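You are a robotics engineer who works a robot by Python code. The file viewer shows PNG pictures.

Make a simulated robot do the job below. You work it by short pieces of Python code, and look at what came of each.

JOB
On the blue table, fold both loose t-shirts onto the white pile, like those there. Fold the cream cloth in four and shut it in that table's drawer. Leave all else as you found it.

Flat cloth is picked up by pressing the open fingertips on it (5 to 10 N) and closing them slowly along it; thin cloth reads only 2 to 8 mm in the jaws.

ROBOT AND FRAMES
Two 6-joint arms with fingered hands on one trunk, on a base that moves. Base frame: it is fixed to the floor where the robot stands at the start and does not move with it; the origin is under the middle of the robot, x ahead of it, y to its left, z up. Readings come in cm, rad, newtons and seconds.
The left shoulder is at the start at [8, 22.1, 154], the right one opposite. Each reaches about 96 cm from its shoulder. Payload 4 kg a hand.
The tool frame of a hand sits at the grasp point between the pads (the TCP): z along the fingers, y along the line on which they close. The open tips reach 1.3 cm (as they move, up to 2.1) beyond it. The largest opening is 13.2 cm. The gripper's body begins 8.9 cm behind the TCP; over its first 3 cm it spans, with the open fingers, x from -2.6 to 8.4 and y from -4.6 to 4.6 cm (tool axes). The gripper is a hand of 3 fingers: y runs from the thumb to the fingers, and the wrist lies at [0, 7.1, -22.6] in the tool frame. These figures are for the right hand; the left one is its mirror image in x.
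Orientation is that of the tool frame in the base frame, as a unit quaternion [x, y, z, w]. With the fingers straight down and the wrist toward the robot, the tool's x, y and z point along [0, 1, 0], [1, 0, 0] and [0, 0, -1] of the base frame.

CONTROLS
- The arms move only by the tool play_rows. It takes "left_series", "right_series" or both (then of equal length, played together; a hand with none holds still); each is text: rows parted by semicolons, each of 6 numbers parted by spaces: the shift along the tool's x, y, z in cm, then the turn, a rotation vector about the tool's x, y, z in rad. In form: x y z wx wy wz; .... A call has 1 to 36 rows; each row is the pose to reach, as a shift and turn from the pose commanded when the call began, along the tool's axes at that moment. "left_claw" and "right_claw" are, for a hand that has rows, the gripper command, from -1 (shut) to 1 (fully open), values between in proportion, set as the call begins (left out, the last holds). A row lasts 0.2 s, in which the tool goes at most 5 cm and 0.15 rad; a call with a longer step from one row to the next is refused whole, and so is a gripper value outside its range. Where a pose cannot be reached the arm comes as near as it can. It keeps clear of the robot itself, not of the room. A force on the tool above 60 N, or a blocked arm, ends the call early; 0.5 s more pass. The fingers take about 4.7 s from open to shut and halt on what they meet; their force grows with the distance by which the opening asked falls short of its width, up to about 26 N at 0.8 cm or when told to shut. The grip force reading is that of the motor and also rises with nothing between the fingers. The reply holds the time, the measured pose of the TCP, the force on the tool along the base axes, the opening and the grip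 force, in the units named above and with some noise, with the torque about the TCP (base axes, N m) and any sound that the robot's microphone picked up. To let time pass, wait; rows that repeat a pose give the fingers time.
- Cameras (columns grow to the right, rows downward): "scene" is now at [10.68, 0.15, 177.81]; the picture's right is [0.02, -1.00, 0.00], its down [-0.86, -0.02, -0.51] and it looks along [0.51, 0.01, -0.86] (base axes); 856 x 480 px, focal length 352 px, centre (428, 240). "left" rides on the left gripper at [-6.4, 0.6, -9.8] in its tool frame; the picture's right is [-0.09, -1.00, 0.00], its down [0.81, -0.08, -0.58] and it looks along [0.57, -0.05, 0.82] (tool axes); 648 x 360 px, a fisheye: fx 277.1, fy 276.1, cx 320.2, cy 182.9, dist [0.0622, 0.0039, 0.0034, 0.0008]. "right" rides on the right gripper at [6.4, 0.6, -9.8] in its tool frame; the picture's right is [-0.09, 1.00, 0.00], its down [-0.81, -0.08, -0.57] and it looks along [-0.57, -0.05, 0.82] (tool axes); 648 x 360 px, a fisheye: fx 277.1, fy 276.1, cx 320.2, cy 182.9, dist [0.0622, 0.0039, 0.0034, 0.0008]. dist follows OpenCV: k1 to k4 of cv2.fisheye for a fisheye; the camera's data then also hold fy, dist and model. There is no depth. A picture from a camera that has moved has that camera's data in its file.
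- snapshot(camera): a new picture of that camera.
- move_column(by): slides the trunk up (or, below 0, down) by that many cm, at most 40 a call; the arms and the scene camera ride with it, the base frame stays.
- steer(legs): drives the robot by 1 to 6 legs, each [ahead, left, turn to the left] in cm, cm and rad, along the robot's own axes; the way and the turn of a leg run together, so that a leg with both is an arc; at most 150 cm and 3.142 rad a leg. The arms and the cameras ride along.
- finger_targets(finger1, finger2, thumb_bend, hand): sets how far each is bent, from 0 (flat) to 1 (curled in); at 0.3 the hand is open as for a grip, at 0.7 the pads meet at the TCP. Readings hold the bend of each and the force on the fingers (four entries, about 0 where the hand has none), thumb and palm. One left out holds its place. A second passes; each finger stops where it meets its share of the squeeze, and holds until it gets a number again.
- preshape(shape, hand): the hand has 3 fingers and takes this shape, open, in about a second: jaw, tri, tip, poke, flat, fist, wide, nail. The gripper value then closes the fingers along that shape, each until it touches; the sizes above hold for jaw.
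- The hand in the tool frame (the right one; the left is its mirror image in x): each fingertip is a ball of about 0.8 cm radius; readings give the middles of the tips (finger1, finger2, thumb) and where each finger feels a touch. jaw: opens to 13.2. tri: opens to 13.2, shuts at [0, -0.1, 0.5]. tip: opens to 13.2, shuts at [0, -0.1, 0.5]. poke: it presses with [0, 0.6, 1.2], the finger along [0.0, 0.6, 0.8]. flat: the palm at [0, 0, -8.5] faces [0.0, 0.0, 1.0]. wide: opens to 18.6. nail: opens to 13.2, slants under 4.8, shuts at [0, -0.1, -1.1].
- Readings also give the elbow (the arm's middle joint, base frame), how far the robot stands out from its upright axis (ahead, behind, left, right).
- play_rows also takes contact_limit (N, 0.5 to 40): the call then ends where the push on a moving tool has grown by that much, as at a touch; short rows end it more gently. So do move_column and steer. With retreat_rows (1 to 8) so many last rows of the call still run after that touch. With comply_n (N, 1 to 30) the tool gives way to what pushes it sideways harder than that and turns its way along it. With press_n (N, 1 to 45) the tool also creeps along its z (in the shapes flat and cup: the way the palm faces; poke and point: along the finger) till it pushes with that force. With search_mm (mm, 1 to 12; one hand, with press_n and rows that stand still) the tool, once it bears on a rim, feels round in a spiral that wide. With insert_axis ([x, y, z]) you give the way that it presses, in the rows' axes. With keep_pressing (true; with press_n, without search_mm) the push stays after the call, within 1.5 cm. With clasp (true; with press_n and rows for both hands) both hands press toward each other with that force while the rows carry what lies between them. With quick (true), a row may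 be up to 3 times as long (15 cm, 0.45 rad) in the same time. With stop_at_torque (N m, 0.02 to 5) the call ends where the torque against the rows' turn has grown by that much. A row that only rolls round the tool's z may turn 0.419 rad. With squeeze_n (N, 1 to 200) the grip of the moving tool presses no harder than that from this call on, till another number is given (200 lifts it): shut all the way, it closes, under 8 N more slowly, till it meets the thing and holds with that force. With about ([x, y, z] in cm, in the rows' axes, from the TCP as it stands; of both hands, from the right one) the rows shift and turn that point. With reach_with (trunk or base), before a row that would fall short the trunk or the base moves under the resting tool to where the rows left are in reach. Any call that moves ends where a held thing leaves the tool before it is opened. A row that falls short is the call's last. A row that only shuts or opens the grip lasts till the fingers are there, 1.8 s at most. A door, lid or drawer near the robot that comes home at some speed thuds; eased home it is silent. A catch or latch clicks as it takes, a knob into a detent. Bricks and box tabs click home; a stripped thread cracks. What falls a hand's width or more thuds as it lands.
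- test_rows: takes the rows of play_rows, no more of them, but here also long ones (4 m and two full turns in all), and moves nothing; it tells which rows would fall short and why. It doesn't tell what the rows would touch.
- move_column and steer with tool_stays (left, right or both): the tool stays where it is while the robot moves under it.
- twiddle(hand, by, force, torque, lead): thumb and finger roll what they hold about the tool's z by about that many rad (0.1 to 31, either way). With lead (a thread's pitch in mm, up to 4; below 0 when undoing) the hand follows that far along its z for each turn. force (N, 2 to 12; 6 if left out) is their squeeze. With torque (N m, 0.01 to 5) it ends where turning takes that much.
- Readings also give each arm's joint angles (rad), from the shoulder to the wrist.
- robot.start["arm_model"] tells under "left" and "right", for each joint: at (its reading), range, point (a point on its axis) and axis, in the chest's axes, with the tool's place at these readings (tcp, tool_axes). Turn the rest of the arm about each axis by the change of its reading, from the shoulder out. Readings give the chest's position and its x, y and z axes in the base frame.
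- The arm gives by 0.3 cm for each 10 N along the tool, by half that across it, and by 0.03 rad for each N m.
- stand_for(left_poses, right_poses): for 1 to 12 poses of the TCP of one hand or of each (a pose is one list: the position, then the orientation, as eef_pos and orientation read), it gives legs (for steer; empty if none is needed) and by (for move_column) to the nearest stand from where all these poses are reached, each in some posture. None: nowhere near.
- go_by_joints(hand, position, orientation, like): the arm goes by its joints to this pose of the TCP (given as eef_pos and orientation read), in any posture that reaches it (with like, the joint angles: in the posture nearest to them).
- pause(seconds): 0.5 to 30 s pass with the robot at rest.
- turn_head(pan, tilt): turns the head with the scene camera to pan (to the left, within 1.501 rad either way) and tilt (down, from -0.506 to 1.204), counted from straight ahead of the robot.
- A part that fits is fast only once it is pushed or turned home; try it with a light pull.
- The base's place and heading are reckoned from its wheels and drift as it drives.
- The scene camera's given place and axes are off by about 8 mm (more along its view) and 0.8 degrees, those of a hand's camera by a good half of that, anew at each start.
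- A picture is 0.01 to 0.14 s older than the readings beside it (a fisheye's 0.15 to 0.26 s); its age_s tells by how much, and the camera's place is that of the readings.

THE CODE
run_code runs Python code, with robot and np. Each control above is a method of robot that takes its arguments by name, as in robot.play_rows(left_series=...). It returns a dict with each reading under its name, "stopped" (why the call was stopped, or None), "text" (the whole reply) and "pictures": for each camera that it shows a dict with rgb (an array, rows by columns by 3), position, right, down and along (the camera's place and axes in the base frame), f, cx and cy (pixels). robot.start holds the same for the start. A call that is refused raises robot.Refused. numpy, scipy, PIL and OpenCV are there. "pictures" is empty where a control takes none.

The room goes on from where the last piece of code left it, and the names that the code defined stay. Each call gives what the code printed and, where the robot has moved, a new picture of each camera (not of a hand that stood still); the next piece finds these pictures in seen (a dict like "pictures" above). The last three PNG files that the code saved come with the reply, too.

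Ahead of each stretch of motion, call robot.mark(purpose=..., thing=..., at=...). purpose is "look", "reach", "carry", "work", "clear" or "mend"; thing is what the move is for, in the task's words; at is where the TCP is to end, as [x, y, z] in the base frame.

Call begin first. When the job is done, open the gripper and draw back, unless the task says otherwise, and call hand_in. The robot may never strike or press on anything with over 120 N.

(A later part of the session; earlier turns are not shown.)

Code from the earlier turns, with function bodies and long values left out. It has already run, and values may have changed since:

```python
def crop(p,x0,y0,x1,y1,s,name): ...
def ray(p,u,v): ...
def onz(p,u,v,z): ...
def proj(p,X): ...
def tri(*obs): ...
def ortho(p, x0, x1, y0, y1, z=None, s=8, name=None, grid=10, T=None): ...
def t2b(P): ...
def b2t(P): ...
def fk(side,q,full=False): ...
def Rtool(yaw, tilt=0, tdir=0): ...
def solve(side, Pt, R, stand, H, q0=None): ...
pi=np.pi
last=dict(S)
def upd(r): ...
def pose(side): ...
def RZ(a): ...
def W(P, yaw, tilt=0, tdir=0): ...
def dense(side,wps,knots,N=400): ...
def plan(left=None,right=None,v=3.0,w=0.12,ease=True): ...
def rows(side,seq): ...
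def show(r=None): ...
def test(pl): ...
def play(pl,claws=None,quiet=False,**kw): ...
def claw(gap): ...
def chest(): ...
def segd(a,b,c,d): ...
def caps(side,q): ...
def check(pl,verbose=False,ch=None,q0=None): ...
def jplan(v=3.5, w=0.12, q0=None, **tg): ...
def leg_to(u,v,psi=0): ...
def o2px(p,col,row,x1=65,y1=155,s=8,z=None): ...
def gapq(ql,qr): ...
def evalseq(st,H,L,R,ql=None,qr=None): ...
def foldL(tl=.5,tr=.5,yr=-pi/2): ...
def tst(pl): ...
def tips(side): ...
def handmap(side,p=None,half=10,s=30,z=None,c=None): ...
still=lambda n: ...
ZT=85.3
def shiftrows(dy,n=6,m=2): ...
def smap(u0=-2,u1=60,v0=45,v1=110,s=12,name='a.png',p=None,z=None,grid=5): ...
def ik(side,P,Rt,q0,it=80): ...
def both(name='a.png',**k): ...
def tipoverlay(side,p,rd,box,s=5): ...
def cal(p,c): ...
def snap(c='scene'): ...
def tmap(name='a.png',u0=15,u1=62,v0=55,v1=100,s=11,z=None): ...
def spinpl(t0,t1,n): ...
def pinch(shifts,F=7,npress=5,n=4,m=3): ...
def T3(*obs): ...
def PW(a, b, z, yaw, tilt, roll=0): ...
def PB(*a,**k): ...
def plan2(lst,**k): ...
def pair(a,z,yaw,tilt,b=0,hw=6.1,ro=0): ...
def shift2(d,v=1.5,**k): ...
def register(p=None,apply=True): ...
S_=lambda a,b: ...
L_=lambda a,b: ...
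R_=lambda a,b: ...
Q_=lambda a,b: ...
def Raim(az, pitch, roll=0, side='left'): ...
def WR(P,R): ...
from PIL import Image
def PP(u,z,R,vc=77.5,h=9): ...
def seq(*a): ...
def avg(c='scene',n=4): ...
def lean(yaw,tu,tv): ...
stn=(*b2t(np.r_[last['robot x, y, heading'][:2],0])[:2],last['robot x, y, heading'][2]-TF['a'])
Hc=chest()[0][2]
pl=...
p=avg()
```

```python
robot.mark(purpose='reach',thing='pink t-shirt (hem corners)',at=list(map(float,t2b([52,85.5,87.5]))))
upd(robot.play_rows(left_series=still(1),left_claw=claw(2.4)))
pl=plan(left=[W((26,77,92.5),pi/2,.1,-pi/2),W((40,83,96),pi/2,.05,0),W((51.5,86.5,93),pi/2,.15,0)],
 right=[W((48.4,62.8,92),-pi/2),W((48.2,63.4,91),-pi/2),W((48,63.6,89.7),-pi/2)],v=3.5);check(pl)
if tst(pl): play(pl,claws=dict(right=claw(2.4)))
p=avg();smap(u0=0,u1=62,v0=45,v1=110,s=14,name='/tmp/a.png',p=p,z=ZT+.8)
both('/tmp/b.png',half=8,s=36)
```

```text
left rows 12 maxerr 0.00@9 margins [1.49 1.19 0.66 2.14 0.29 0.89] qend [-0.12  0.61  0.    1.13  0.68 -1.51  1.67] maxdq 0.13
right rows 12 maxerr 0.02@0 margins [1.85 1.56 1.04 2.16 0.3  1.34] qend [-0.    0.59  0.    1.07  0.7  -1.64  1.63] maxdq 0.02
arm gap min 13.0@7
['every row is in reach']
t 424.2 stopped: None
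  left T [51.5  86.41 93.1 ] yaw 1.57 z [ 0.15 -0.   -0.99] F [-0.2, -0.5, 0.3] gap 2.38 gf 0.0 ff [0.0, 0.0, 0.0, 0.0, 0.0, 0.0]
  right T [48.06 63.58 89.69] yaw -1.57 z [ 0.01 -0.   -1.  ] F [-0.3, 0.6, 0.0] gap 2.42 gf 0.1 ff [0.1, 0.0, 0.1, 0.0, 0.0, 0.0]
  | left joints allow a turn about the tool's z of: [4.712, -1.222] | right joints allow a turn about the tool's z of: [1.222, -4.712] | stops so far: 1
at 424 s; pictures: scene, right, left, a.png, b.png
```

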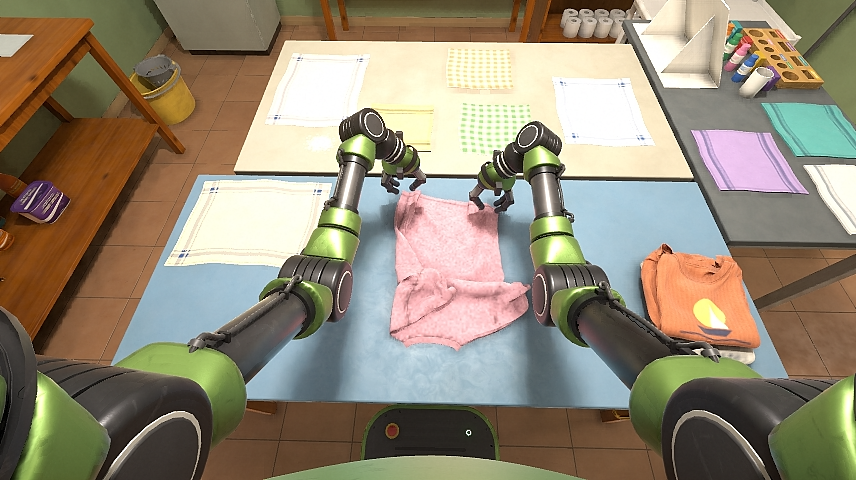

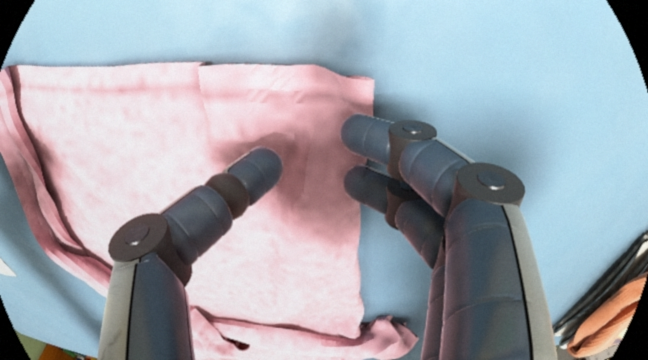

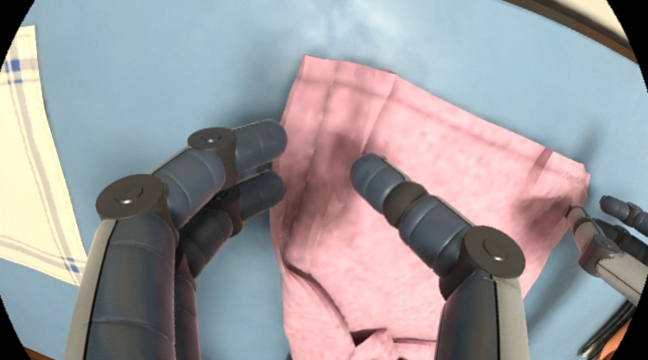

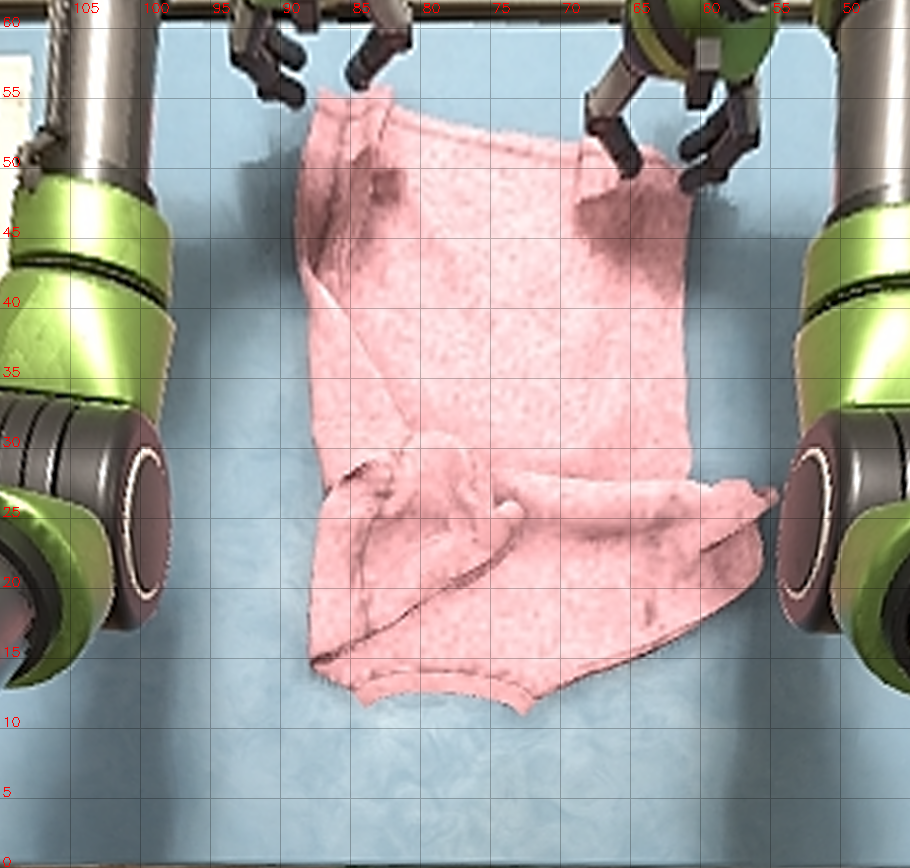

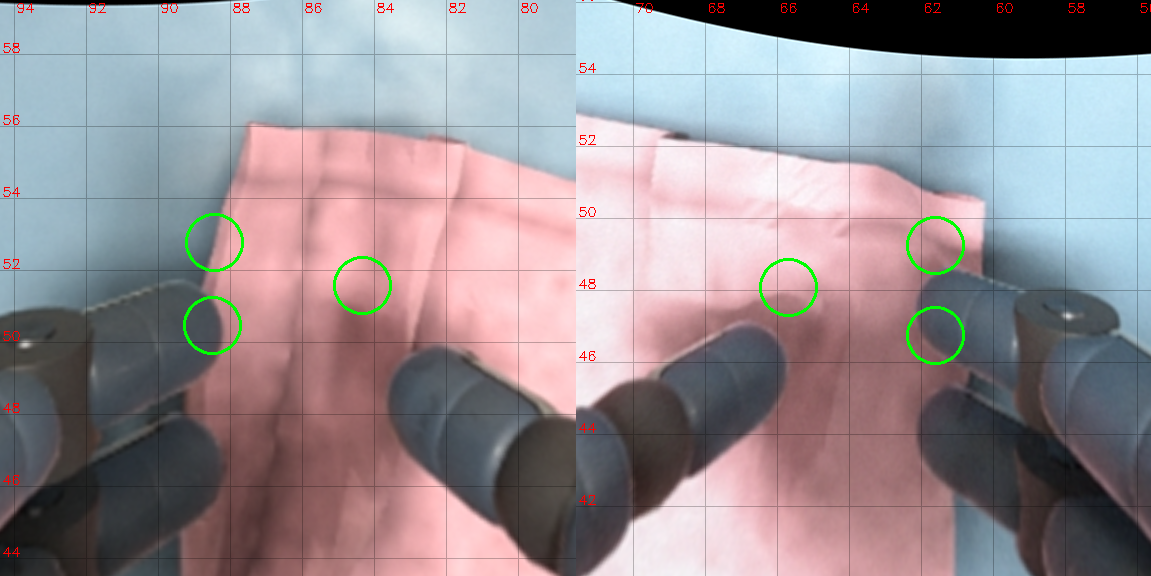

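```python
pl=plan(left=[W((52.6,87.4,89.5),pi/2,.15,0),W((52.8,87.4,87.4),pi/2,.15,0)],right=[W((48,63.2,88.5),-pi/2),W((48,63.1,87.1),-pi/2)],v=1.6);check(pl)
if tst(pl):
    play(pl,claws=dict(left=claw(1.6)),quiet=True)
    print(b2t(tips('left')),last['left_gripper opening'] if 'left_gripper opening' in last else '')
    pinch(dict(left=.7,right=-1.1),F=7,npress=5,n=3,m=3)
both('/tmp/b.png',half=8,s=36)
```

```text
left rows 6 maxerr 0.01@5 margins [1.75 1.51 0.85 2.17 0.51 1.34] qend [-0.1   0.66  0.    0.88  0.7  -1.37  1.53] maxdq 0.06
right rows 6 maxerr 0.02@3 margins [1.86 1.57 0.96 2.16 0.37 1.38] qend [ 0.    0.59  0.    0.99  0.7  -1.59  1.57] maxdq 0.02
arm gap min 14.5@0
['every row is in reach']
[[54.13 88.95 87.09]
 [51.68 89.03 86.7 ]
 [52.89 85.69 87.06]] 
pressed [('left', 86.61, [-2.5, 0.4, 7.7]), ('right', 86.59, [-1.9, -0.6, 7.8])]
t 429.3 stopped: None
  left T [53.07 88.16 86.61] yaw 1.57 z [ 0.15  0.   -0.99] F [0.0, -1.4, 4.5] gap 0.0 gf 26.0 ff [0.0, 0.1, 0.0, 0.0, 0.1, 0.1]
  right T [48.04 64.22 86.59] yaw -1.58 z [ 0.  0. -1.] F [0.0, -0.5, 6.1] gap 0.04 gf 26.1 ff [0.0, 0.1, 0.1, 0.0, 0.1, 0.0]
  | left_mean force: [-0.45, -0.53, 6.79] | right_mean force: [-0.32, -1.17, 7.41] | left joints allow a turn about the tool's z of: [0.524, -1.222] | right joints allow a turn about the tool's z of: [1.222, -0.873] | stops so far: 1
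at 430 s; pictures: scene, right, left, b.png
```

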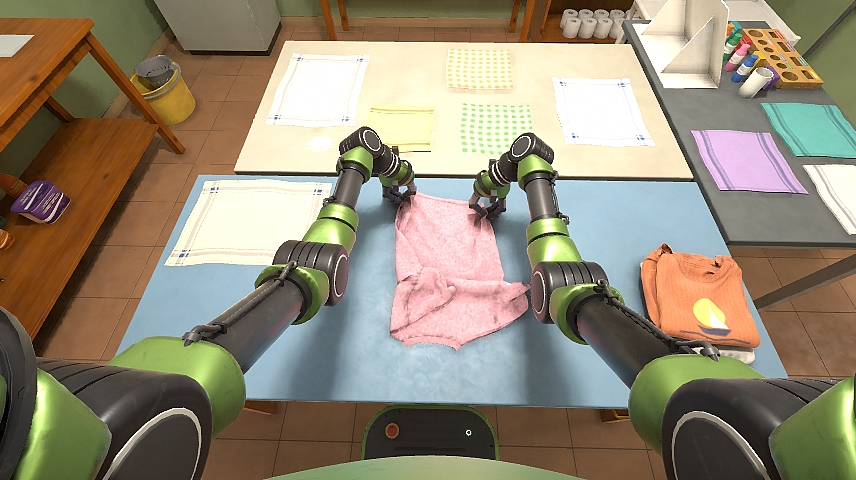

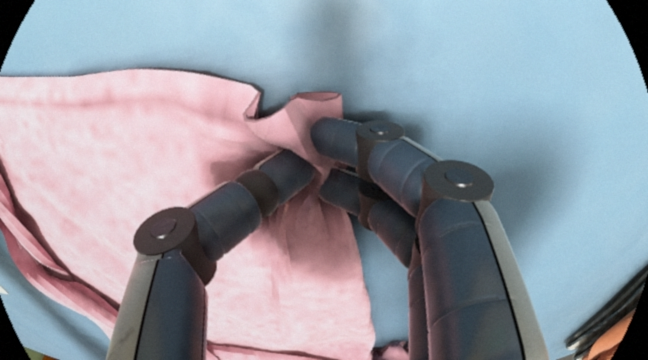

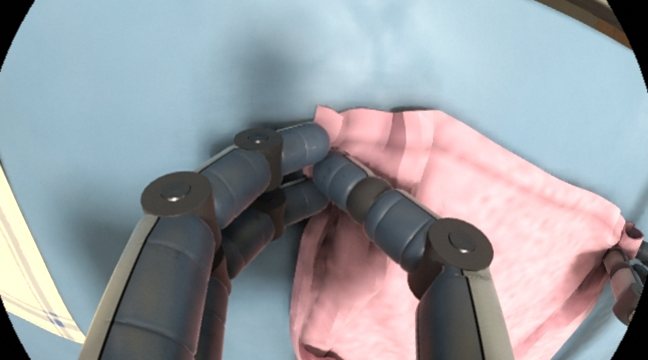

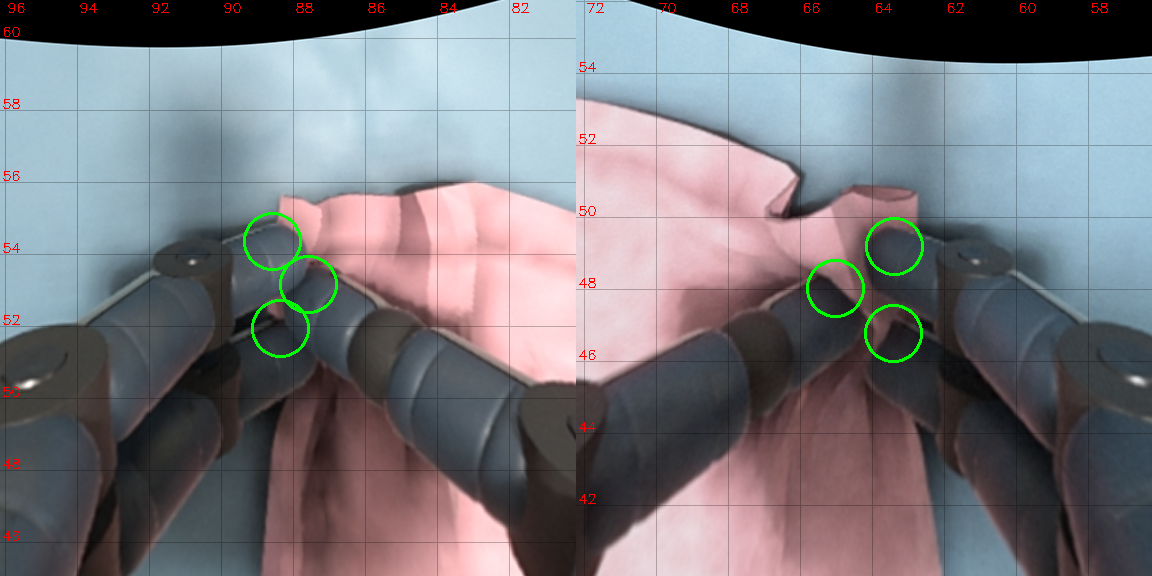

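```python
robot.mark(purpose='work',thing='pink t-shirt (stretch the body flat)',at=list(map(float,t2b([55.5,93.3,88.5]))))
pl=plan(left=[W((53.5,89.5,89),pi/2,.2,0),W((55,92.5,90),pi/2,.25,0),W((55.8,93.5,89),pi/2,.25,0)],right=[W((49.3,64.2,89),-pi/2,.08,0),W((53,64.4,90),-pi/2,.2,0),W((55,64.6,89),-pi/2,.25,0)],v=1.3);check(pl)
if tst(pl): play(pl)
p=avg();smap(u0=0,u1=62,v0=45,v1=110,s=14,name='/tmp/a.png',p=p,z=ZT+.8)
```

```text
left rows 9 maxerr 0.02@2 margins [1.78 1.49 0.83 2.15 0.6  1.49] qend [ 0.    0.67  0.    0.88  0.72 -1.37  1.4 ] maxdq 0.06
right rows 9 maxerr 0.01@8 margins [1.85 1.52 0.9  2.15 0.44 1.42] qend [-0.02  0.65  0.    0.93  0.71 -1.37  1.43] maxdq 0.05
arm gap min 15.4@0
['every row is in reach']
t 432.1 stopped: None
  left T [55.7 93.5 88.7] yaw 1.57 z [ 0.24 -0.   -0.97] F [0.0, -1.7, 0.7] gap 0.0 gf 11.4 ff [0.1, 0.0, 0.0, 0.1, 0.1, 0.0]
  right T [54.93 64.61 88.55] yaw -1.57 z [ 0.24  0.   -0.97] F [-1.0, 0.5, -1.0] gap 0.11 gf 25.8 ff [0.1, 0.0, 0.1, 0.0, 0.0, 0.1]
  | left joints allow a turn about the tool's z of: [0.873, -1.222] | right joints allow a turn about the tool's z of: [1.222, -0.873] | stops so far: 1
at 432 s; pictures: scene, right, left, a.png
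```

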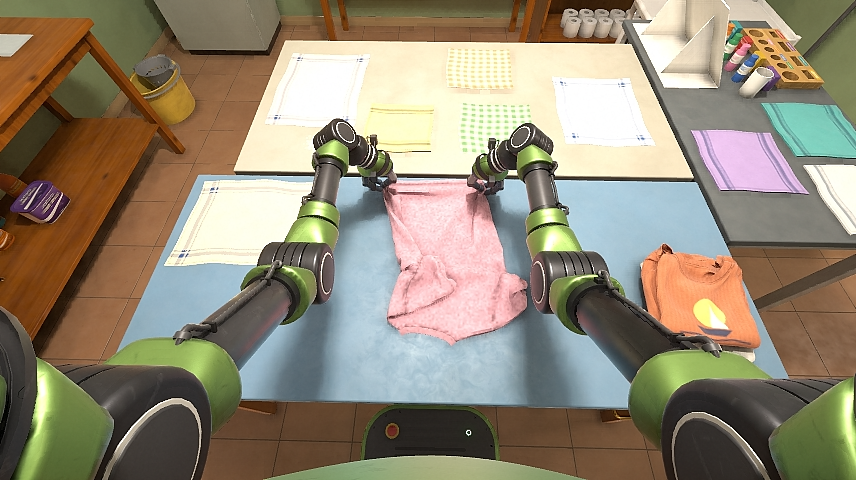

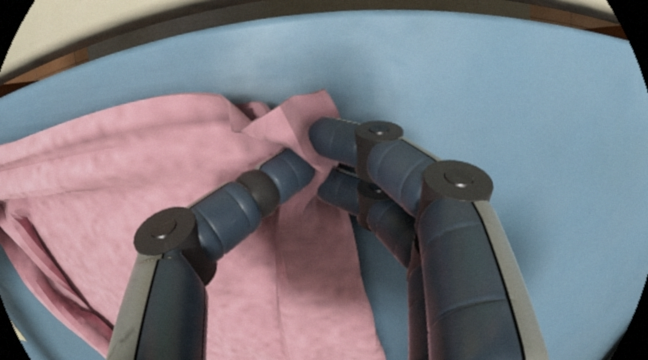

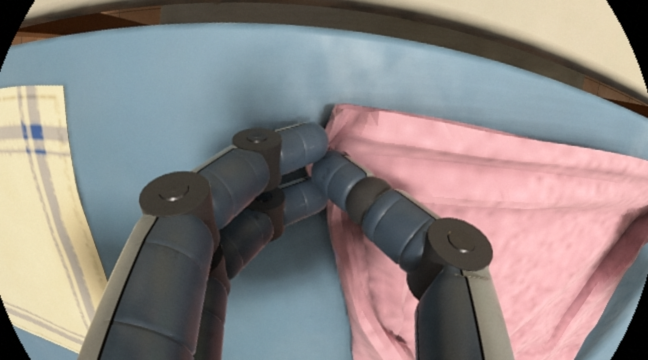

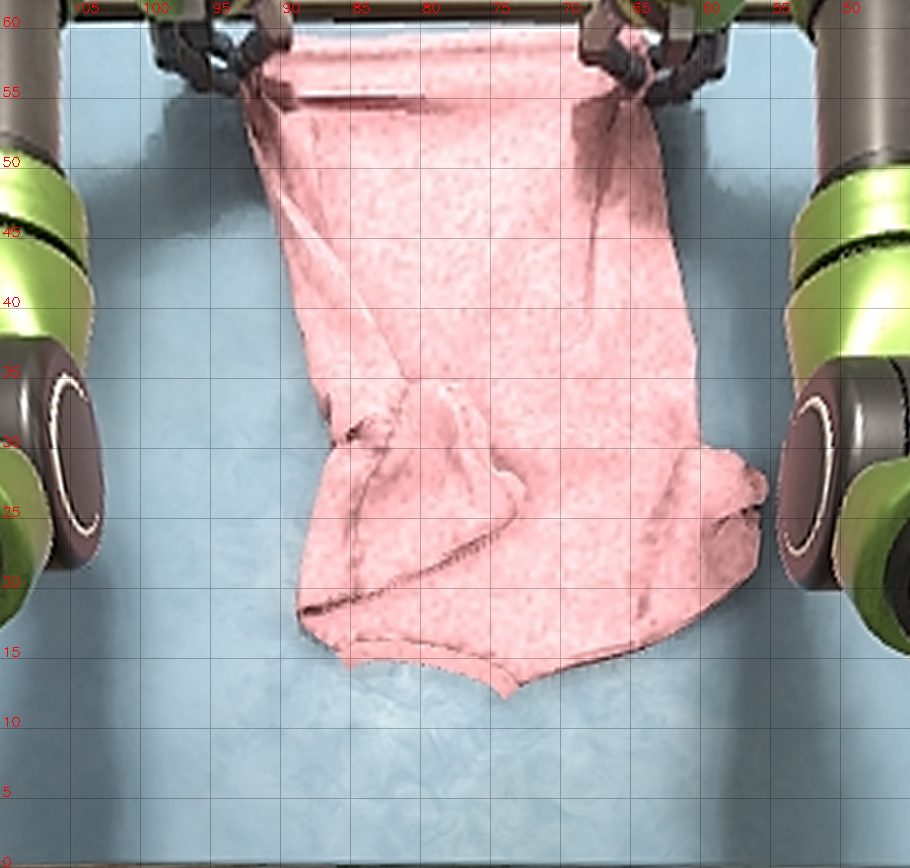

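```python
robot.mark(purpose='work',thing='pink t-shirt (fold the left side in)',at=list(map(float,t2b([55.5,83,88.3]))))
pl=plan(left=[WR((55.6,91.8,92),lean(pi/2,.25,0)),WR((55.6,87,93),lean(pi/2,.25,.1)),WR((55.6,83.8,90.5),lean(pi/2,.25,.2)),WR((55.6,82.8,88.2),lean(pi/2,.25,.2))],
  right=[W((55,64.6,88.4),-pi/2,.25,0)]*3+[W((55,64.6,87.8),-pi/2,.25,0)],v=1.6);check(pl)
if tst(pl): play(pl)
p=avg();smap(u0=0,u1=62,v0=45,v1=110,s=14,name='/tmp/a.png',p=p,z=ZT+.8)
```

```text
left rows 12 maxerr 0.02@2 margins [1.62 1.43 0.74 2.15 0.58 1.35] qend [-0.25  0.74  0.    0.77  0.46 -1.2   1.63] maxdq 0.06
right rows 12 maxerr 0.02@0 margins [1.85 1.52 0.86 2.15 0.64 1.58] qend [-0.02  0.65  0.    0.9   0.71 -1.35  1.4 ] maxdq 0.01
arm gap min 7.3@11
['every row is in reach']
t 435.6 stopped: None
  left T [55.59 82.8  88.2 ] yaw 1.60 z [ 0.25  0.2  -0.95] F [-0.2, -0.8, 0.3] gap 0.0 gf 11.8 ff [0.1, 0.1, 0.0, 0.0, 0.0, 0.0]
  right T [55.01 64.6  87.8 ] yaw -1.57 z [ 0.25  0.   -0.97] F [-1.2, -0.5, -1.2] gap 0.11 gf 26.1 ff [0.0, 0.0, 0.0, 0.1, 0.1, 0.0]
  | left joints allow a turn about the tool's z of: [0.524, -1.047] | right joints allow a turn about the tool's z of: [1.222, -0.873] | stops so far: 1
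at 436 s; pictures: scene, right, left, a.png
```

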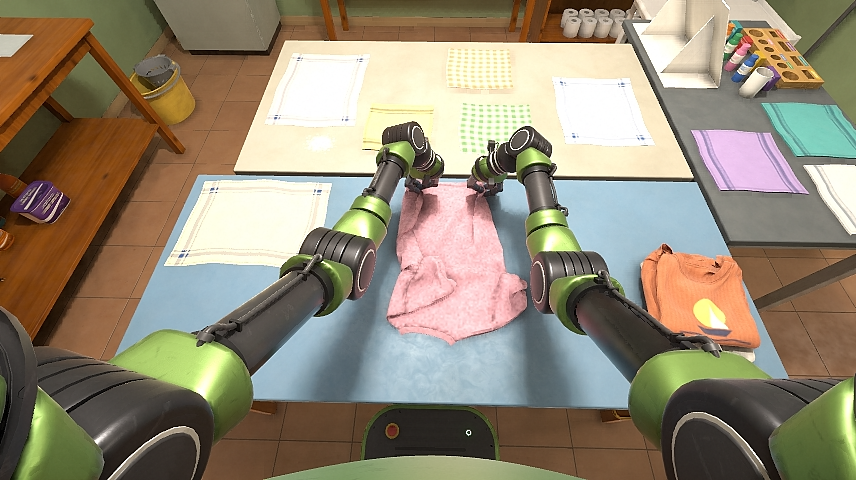

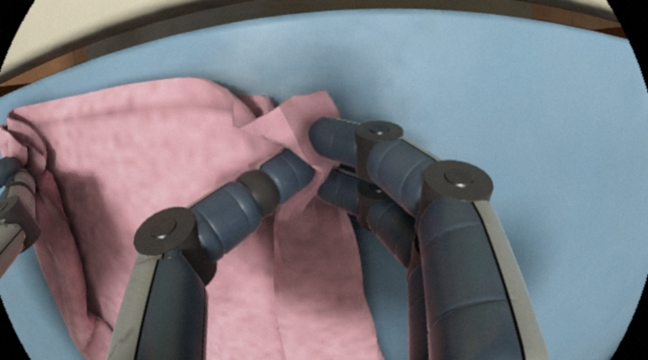

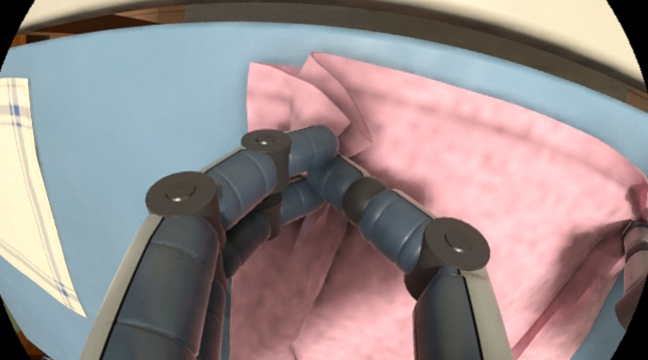

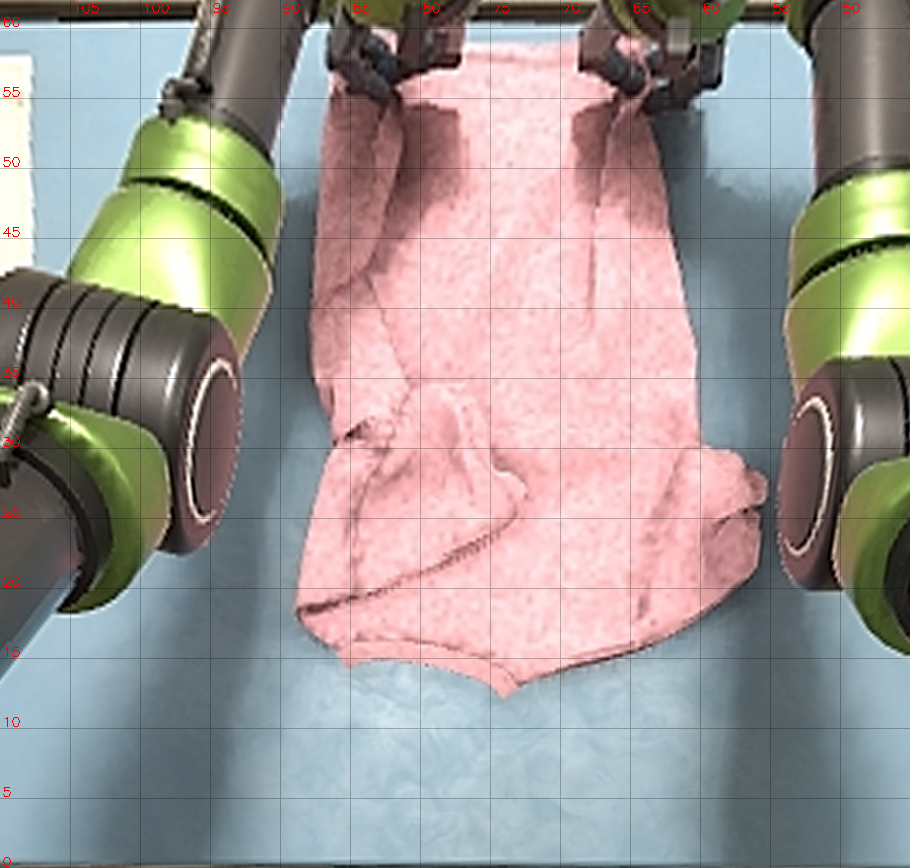

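```python
robot.mark(purpose='clear',thing='pink t-shirt (left side)',at=list(map(float,t2b([55,79,92]))))
upd(robot.play_rows(left_series=still(1),left_claw=claw(2.0)))
pl=plan(left=[WR((55.3,80.8,88.2),lean(pi/2,.25,.1)),WR((54.8,78.8,88.6),lean(pi/2,.25,0)),WR((52,78.5,93),lean(pi/2,.2,0))],v=1.5);check(pl)
if tst(pl): play(pl)
robot.mark(purpose='reach',thing='pink t-shirt (right sleeve)',at=list(map(float,t2b([24,58.5,87.5]))))
pl=plan(left=[WR((40,76,96),lean(pi/2,.05,-.1)),WR((26,67,95),lean(pi/2,0,-.15)),WR((24,59.5,92.5),lean(pi/2,0,-.15))],v=3.5);check(pl);tst(pl)
p=avg();smap(u0=0,u1=62,v0=45,v1=110,s=14,name='/tmp/a.png',p=p,z=ZT+.8)
```

```text
left rows 9 maxerr 0.01@7 margins [1.62 1.43 0.75 2.19 0.64 1.27] qend [-0.25  0.63  0.    1.08  0.64 -1.37  1.73] maxdq 0.07
arm gap min 5.0@4
['every row is in reach']
t 438.8 stopped: None
  left T [51.91 78.52 92.98] yaw 1.57 z [ 0.2   0.   -0.98] F [0.0, -0.5, 0.4] gap 2.09 gf 0.1 ff [0.0, 0.0, 0.1, 0.0, 0.0, 0.0]
  right T [55.02 64.6  87.8 ] yaw -1.57 z [ 0.25  0.   -0.97] F [-1.2, -1.1, -0.9] gap 0.11 gf 26.6 ff [0.0, 0.0, 0.0, 0.0, 0.0, 0.0]
  | left joints allow a turn about the tool's z of: [1.222, -1.047] | stops so far: 1
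left rows 13 maxerr 0.02@12 margins [1.14 1.33 0.74 2.12 0.42 0.68] qend [-0.73  0.23  0.    1.66  0.62 -1.3   2.32] maxdq 0.14
arm gap min -1.6@12
['left hand would fall short: row 11, 12, 13 (row 11: the arm would meet the other arm; short by 0.8 cm and 0.0 rad; the last pose is in reach with the trunk moved by 5.0 cm; with reach_with the robot looks for a place from which the rows are in reach)']
at 439 s; pictures: scene, left, a.png
```

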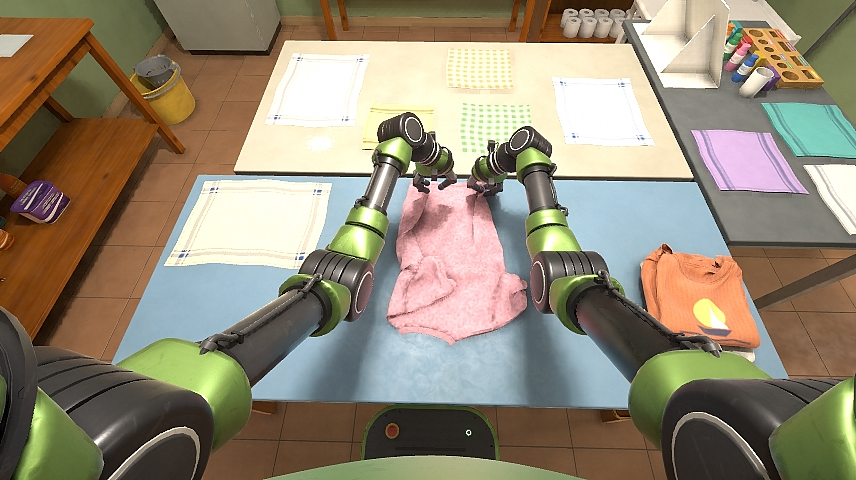

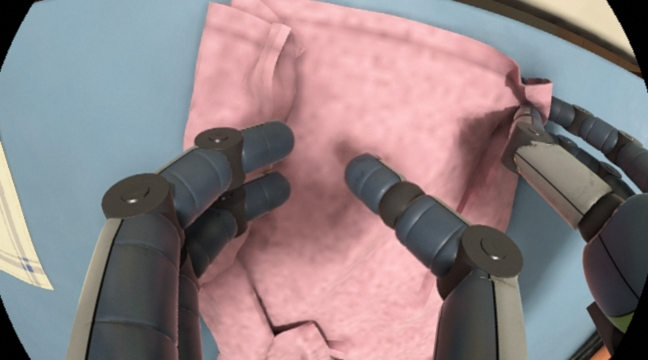

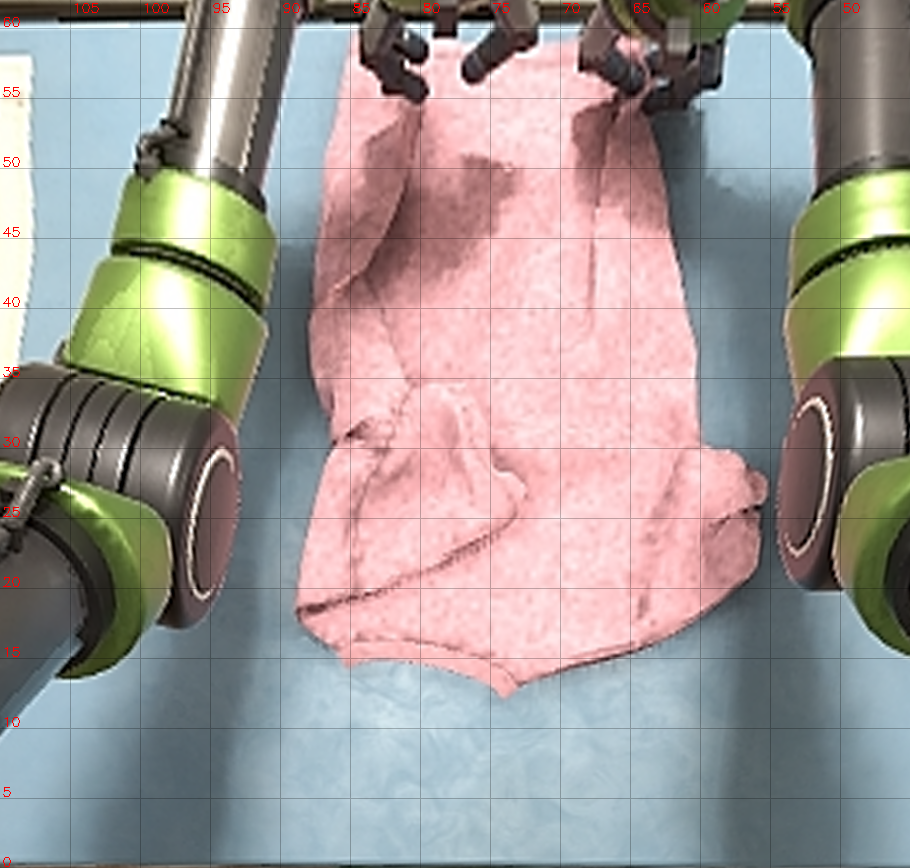

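```python
crop(p,480,255,545,335,11,'/tmp/b.png')
qr=np.array(last['right_joint angles']);ql=np.array(last['left_joint angles'])
for ry,rtu,rtv in [(-1.57,.25,0),(-1.57,.25,.3),(-1.57,.15,.3),(-1.57,.25,.5),(-1.57,.1,.5),(-1.3,.25,.4)]:
    q2,e2=solve('right',(55,64.6,88.3),lean(ry,rtu,rtv),stn,Hc,qr)
    out=[]
    for ly,ltu,ltv,z in [(1.57,0,0,86.7),(1.57,0,-.15,86.7),(1.9,0,-.1,86.7),(1.9,.15,-.1,86.7),(1.9,.15,-.1,92)]:
        q1,e1=solve('left',(23.5,58.5,z),lean(ly,ltu,ltv),stn,Hc,ql);out.append((float(gapq(q1,q2)[0]),round(float(e1),1)))
    print(ry,rtu,rtv,round(e2,2),q2[3].round(2),out)
```

```text
-1.57 0.25 0 0.0 0.88 [(-0.6, 0.0), (2.1, 0.0), (1.3, 0.0), (1.3, 0.0), (-2.0, 0.0)]
-1.57 0.25 0.3 0.01 0.68 [(2.6, 0.0), (5.0, 0.0), (4.3, 0.0), (4.1, 0.0), (0.6, 0.0)]
-1.57 0.15 0.3 0.01 0.42 [(5.2, 0.0), (8.0, 0.0), (6.8, 0.0), (7.2, 0.0), (3.3, 0.0)]
-1.57 0.25 0.5 2.88 0.36 [(6.7, 0.0), (9.2, 0.0), (8.2, 0.0), (8.6, 0.0), (4.7, 0.0)]
-1.57 0.1 0.5 13.63 0.36 [(9.5, 0.0), (12.6, 0.0), (11.3, 0.0), (12.1, 0.0), (8.2, 0.0)]
-1.3 0.25 0.4 3.65 0.36 [(6.8, 0.0), (9.9, 0.0), (8.4, 0.0), (9.0, 0.0), (5.1, 0.0)]
at 439 s; pictures: b.png
```

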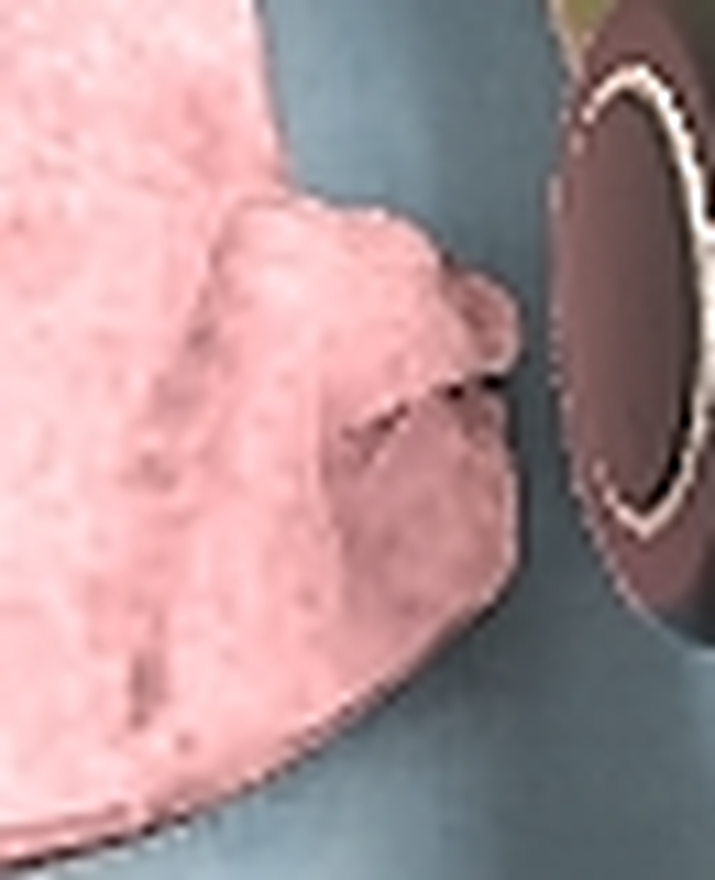

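```python
Rr_=lean(-pi/2,.19,.3)
pl=plan(left=[WR((38,78,95),lean(1.6,.05,-.1)),WR((25,68,93),lean(1.7,0,-.2)),WR((23.2,59.2,90.3),lean(1.7,0,-.15))],
  right=[WR((55,64.6,88),lean(-pi/2,.22,.18)),WR((55,64.6,88.2),Rr_),WR((55,64.6,88.2),Rr_)],v=3.5);check(pl)
if tst(pl): play(pl,claws=dict(left=claw(2.6)))
Image.fromarray(handmap('left',p=snap('left'),half=9,s=40,z=ZT+1)).save('/tmp/a.png')
```

```text
left rows 14 maxerr 0.02@13 margins [1.11 1.24 0.7  2.12 0.41 0.56] qend [-0.76  0.2   0.    1.65  0.54 -1.19  2.44] maxdq 0.15
right rows 14 maxerr 0.01@9 margins [1.79 1.4  0.58 1.83 0.59 1.61] qend [ 0.08  0.77  0.    0.61  1.03 -1.42  1.22] maxdq 0.05
arm gap min 4.0@13
['every row is in reach']
t 442.9 stopped: None
  left T [23.29 59.22 90.24] yaw 1.70 z [ 0.   -0.15 -0.99] F [0.0, 0.1, 0.6] gap 2.64 gf 0.1 ff [0.1, 0.0, 0.1, 0.0, 0.1, 0.0]
  right T [55.01 64.58 88.21] yaw -1.54 z [ 0.18  0.29 -0.94] F [-0.5, 0.1, -2.1] gap 0.11 gf 25.9 ff [0.1, 0.1, 0.0, 0.0, 0.0, 0.0]
  | left joints allow a turn about the tool's z of: [1.396, -0.349] | right joints allow a turn about the tool's z of: [0.698, -0.175] | stops so far: 1
at 443 s; pictures: scene, right, left, a.png
```

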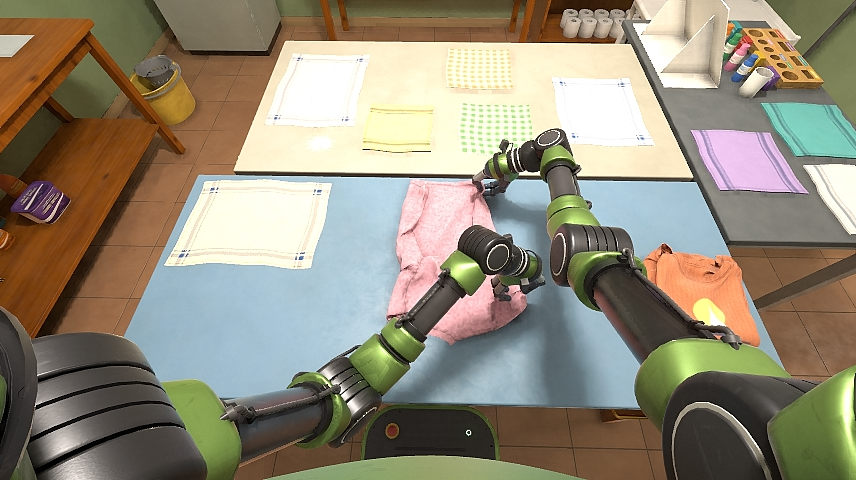

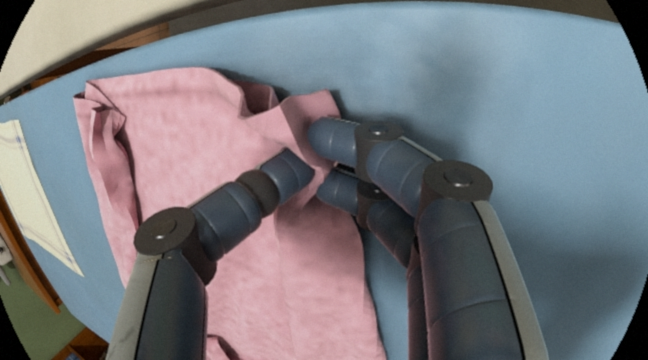

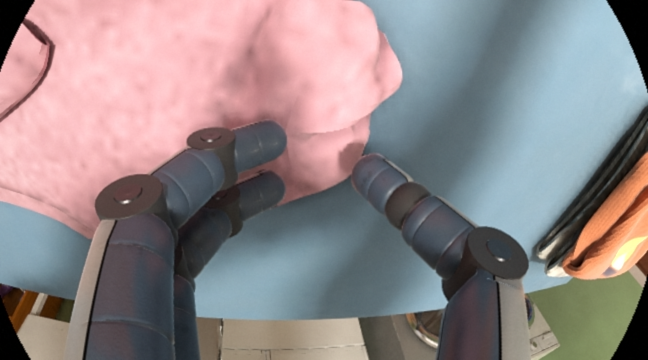

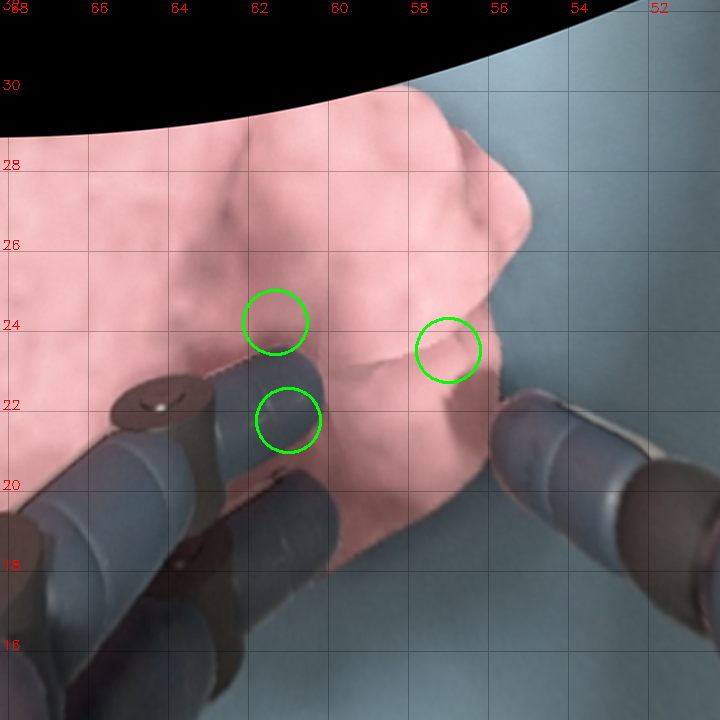

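```python
play(plan(left=[WR((22.6,58.5,87.5),lean(1.7,0,-.1))],v=1.5),quiet=True)
pinch(dict(left=1.2),F=7,npress=5,n=3,m=3)
robot.mark(purpose='work',thing='pink t-shirt (fold the right side in)',at=list(map(float,t2b([22.5,76,89]))))
pl=plan(left=[WR((22.3,61.3,91),lean(1.7,0,-.2)),WR((22,68,95),lean(1.65,0,-.25)),WR((22.2,74,92.5),lean(1.6,0,-.3)),WR((22.4,76,89.3),lean(1.57,0,-.3))],
  right=[WR((55,64.8,89.8),lean(-pi/2,.19,.3)),WR((55,66.8,92.3),lean(-pi/2,.22,.15)),WR((55,69.5,91),lean(-pi/2,.25,-.05)),WR((55,70.6,88.3),lean(-pi/2,.25,-.15))],v=1.8);check(pl)
if tst(pl): play(pl)
p=avg();smap(u0=0,u1=62,v0=50,v1=105,s=15,name='/tmp/a.png',p=p,z=ZT+.8)
```

```text
pressed [('left', 86.74, [-0.5, 1.5, 6.9])]
t 446.9 stopped: None
  left T [22.52 59.54 86.6 ] yaw 1.70 z [-0.   -0.1  -0.99] F [0.0, 0.0, 8.5] gap 0.0 gf 25.5 ff [0.0, 0.1, 0.0, 0.0, 0.1, 0.1]
  right T [54.99 64.63 88.24] yaw -1.54 z [ 0.19  0.29 -0.94] F [-0.3, 0.2, -1.9] gap 0.11 gf 25.9 ff [0.0, 0.0, 0.0, 0.0, 0.0, 0.0]
  | left_mean force: [-0.2, 0.72, 8.38] | right_mean force: [-0.45, 0.16, -1.97] | left joints allow a turn about the tool's z of: [1.571, -0.349] | stops so far: 1
left rows 15 maxerr 0.01@0 margins [1.1  1.06 0.58 1.93 0.57 0.58] qend [-0.33 -0.09  0.    1.9   0.93 -1.44  1.95] maxdq 0.07
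right rows 15 maxerr 0.02@14 margins [1.69 1.4  0.58 1.83 0.55 1.43] qend [-0.18  0.68  0.    0.87  0.53 -1.27  1.57] maxdq 0.07
arm gap min 5.2@3
['every row is in reach']
t 451.7 stopped: None
  left T [22.24 76.05 89.  ] yaw 1.57 z [ 0.   -0.29 -0.96] F [0.0, 0.2, 0.6] gap 0.0 gf 26.1 ff [0.0, 0.0, 0.1, 0.0, 0.0, 0.1]
  right T [55.02 70.66 88.32] yaw -1.59 z [ 0.25 -0.15 -0.96] F [-0.3, -0.7, 0.0] gap 0.11 gf 26.0 ff [0.0, 0.0, 0.1, 0.0, 0.0, 0.0]
  | left joints allow a turn about the tool's z of: [0.873, -0.873] | right joints allow a turn about the tool's z of: [1.047, -0.698] | stops so far: 1
at 453 s; pictures: scene, right, left, a.png
```

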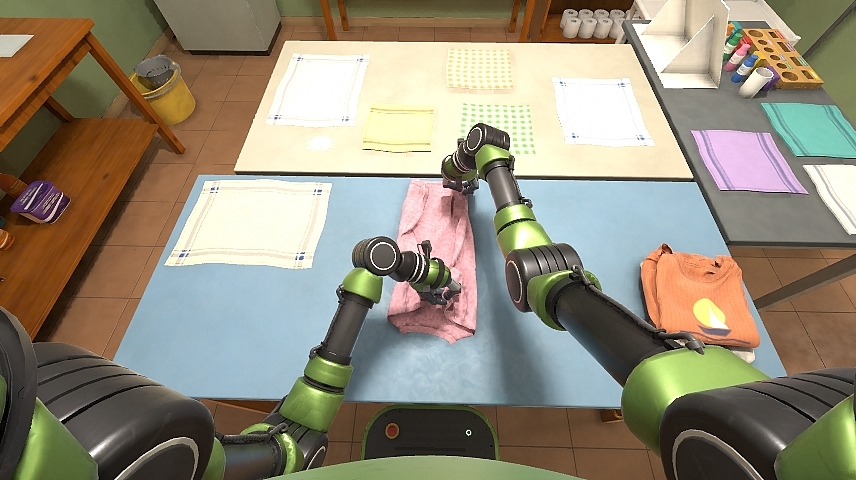

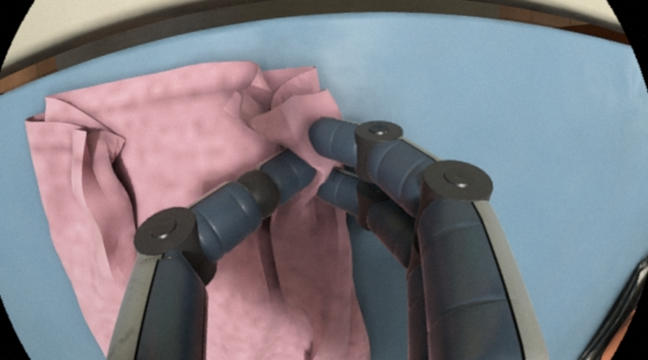

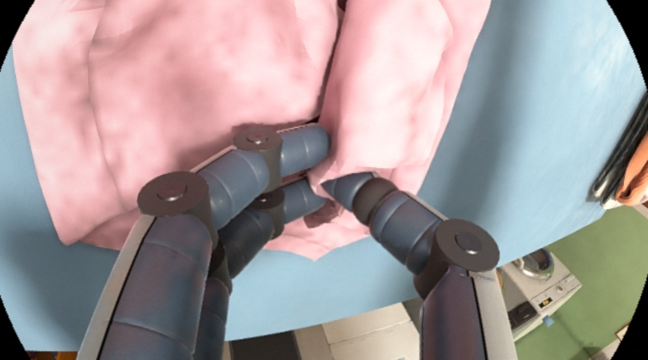

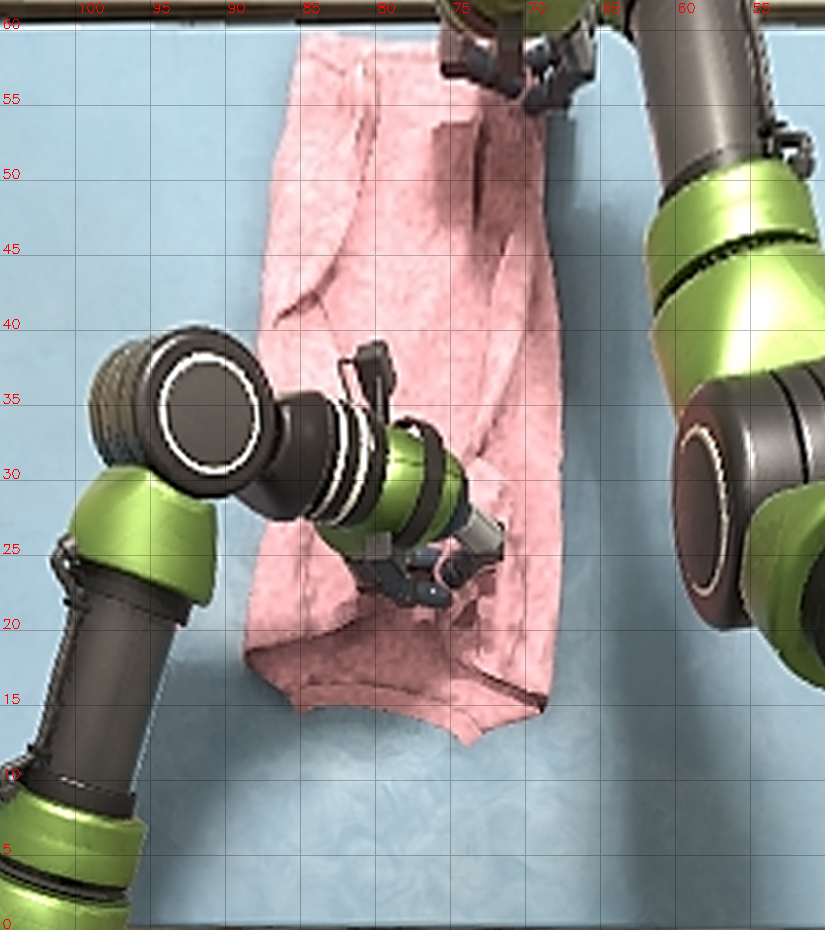

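```python
robot.mark(purpose='work',thing='pink t-shirt (smooth the right flap)',at=list(map(float,t2b([22.5,86,90]))))
upd(robot.play_rows(left_series=still(1),right_series=still(1),left_claw=claw(3.5),right_claw=claw(3)))
pl=plan(left=[WR((22.8,79,89.5),lean(pi/2,0,-.05)),WR((23,83,89.7),lean(pi/2,0,.1)),WR((23,87,90),lean(pi/2,0,.1)),WR((22,89,94),lean(pi/2,0,0))],
  right=[WR((54.8,72.8,88.4),lean(-pi/2,.25,0.02)),WR((54.6,75.3,88.5),lean(-pi/2,.25,.12)),WR((54.3,77.5,88.9),lean(-pi/2,.25,.12)),WR((51,76,94),lean(-pi/2,.2,.1))],v=1.5);check(pl)
if tst(pl): play(pl)
p=avg();smap(u0=0,u1=62,v0=50,v1=105,s=15,name='/tmp/a.png',p=p,z=ZT+1.2)
```

```text
left rows 14 maxerr 0.02@11 margins [1.49 1.06 0.43 2.   0.16 0.93] qend [-0.14 -0.09  0.    2.13  0.72 -1.84  1.99] maxdq 0.11
right rows 14 maxerr 0.01@12 margins [1.67 1.49 0.8  2.04 0.57 1.31] qend [-0.18  0.58  0.    1.18  0.75 -1.43  1.69] maxdq 0.09
arm gap min 12.0@2
['every row is in reach']
t 458.5 stopped: None
  left T [22.08 88.98 94.  ] yaw 1.57 z [ 0.  0. -1.] F [0.2, 0.0, 0.6] gap 3.61 gf 0.0 ff [0.0, 0.0, 0.0, 0.1, 0.0, 0.0]
  right T [51.02 76.   94.  ] yaw -1.56 z [ 0.19  0.1  -0.98] F [-0.1, -0.3, -1.7] gap 3.08 gf 0.0 ff [0.0, 0.1, 0.0, 0.0, 0.1, 0.1]
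  | left joints allow a turn about the tool's z of: [0.175, -1.047] | right joints allow a turn about the tool's z of: [1.047, -4.887] | stops so far: 1
at 458 s; pictures: scene, right, left, a.png
```

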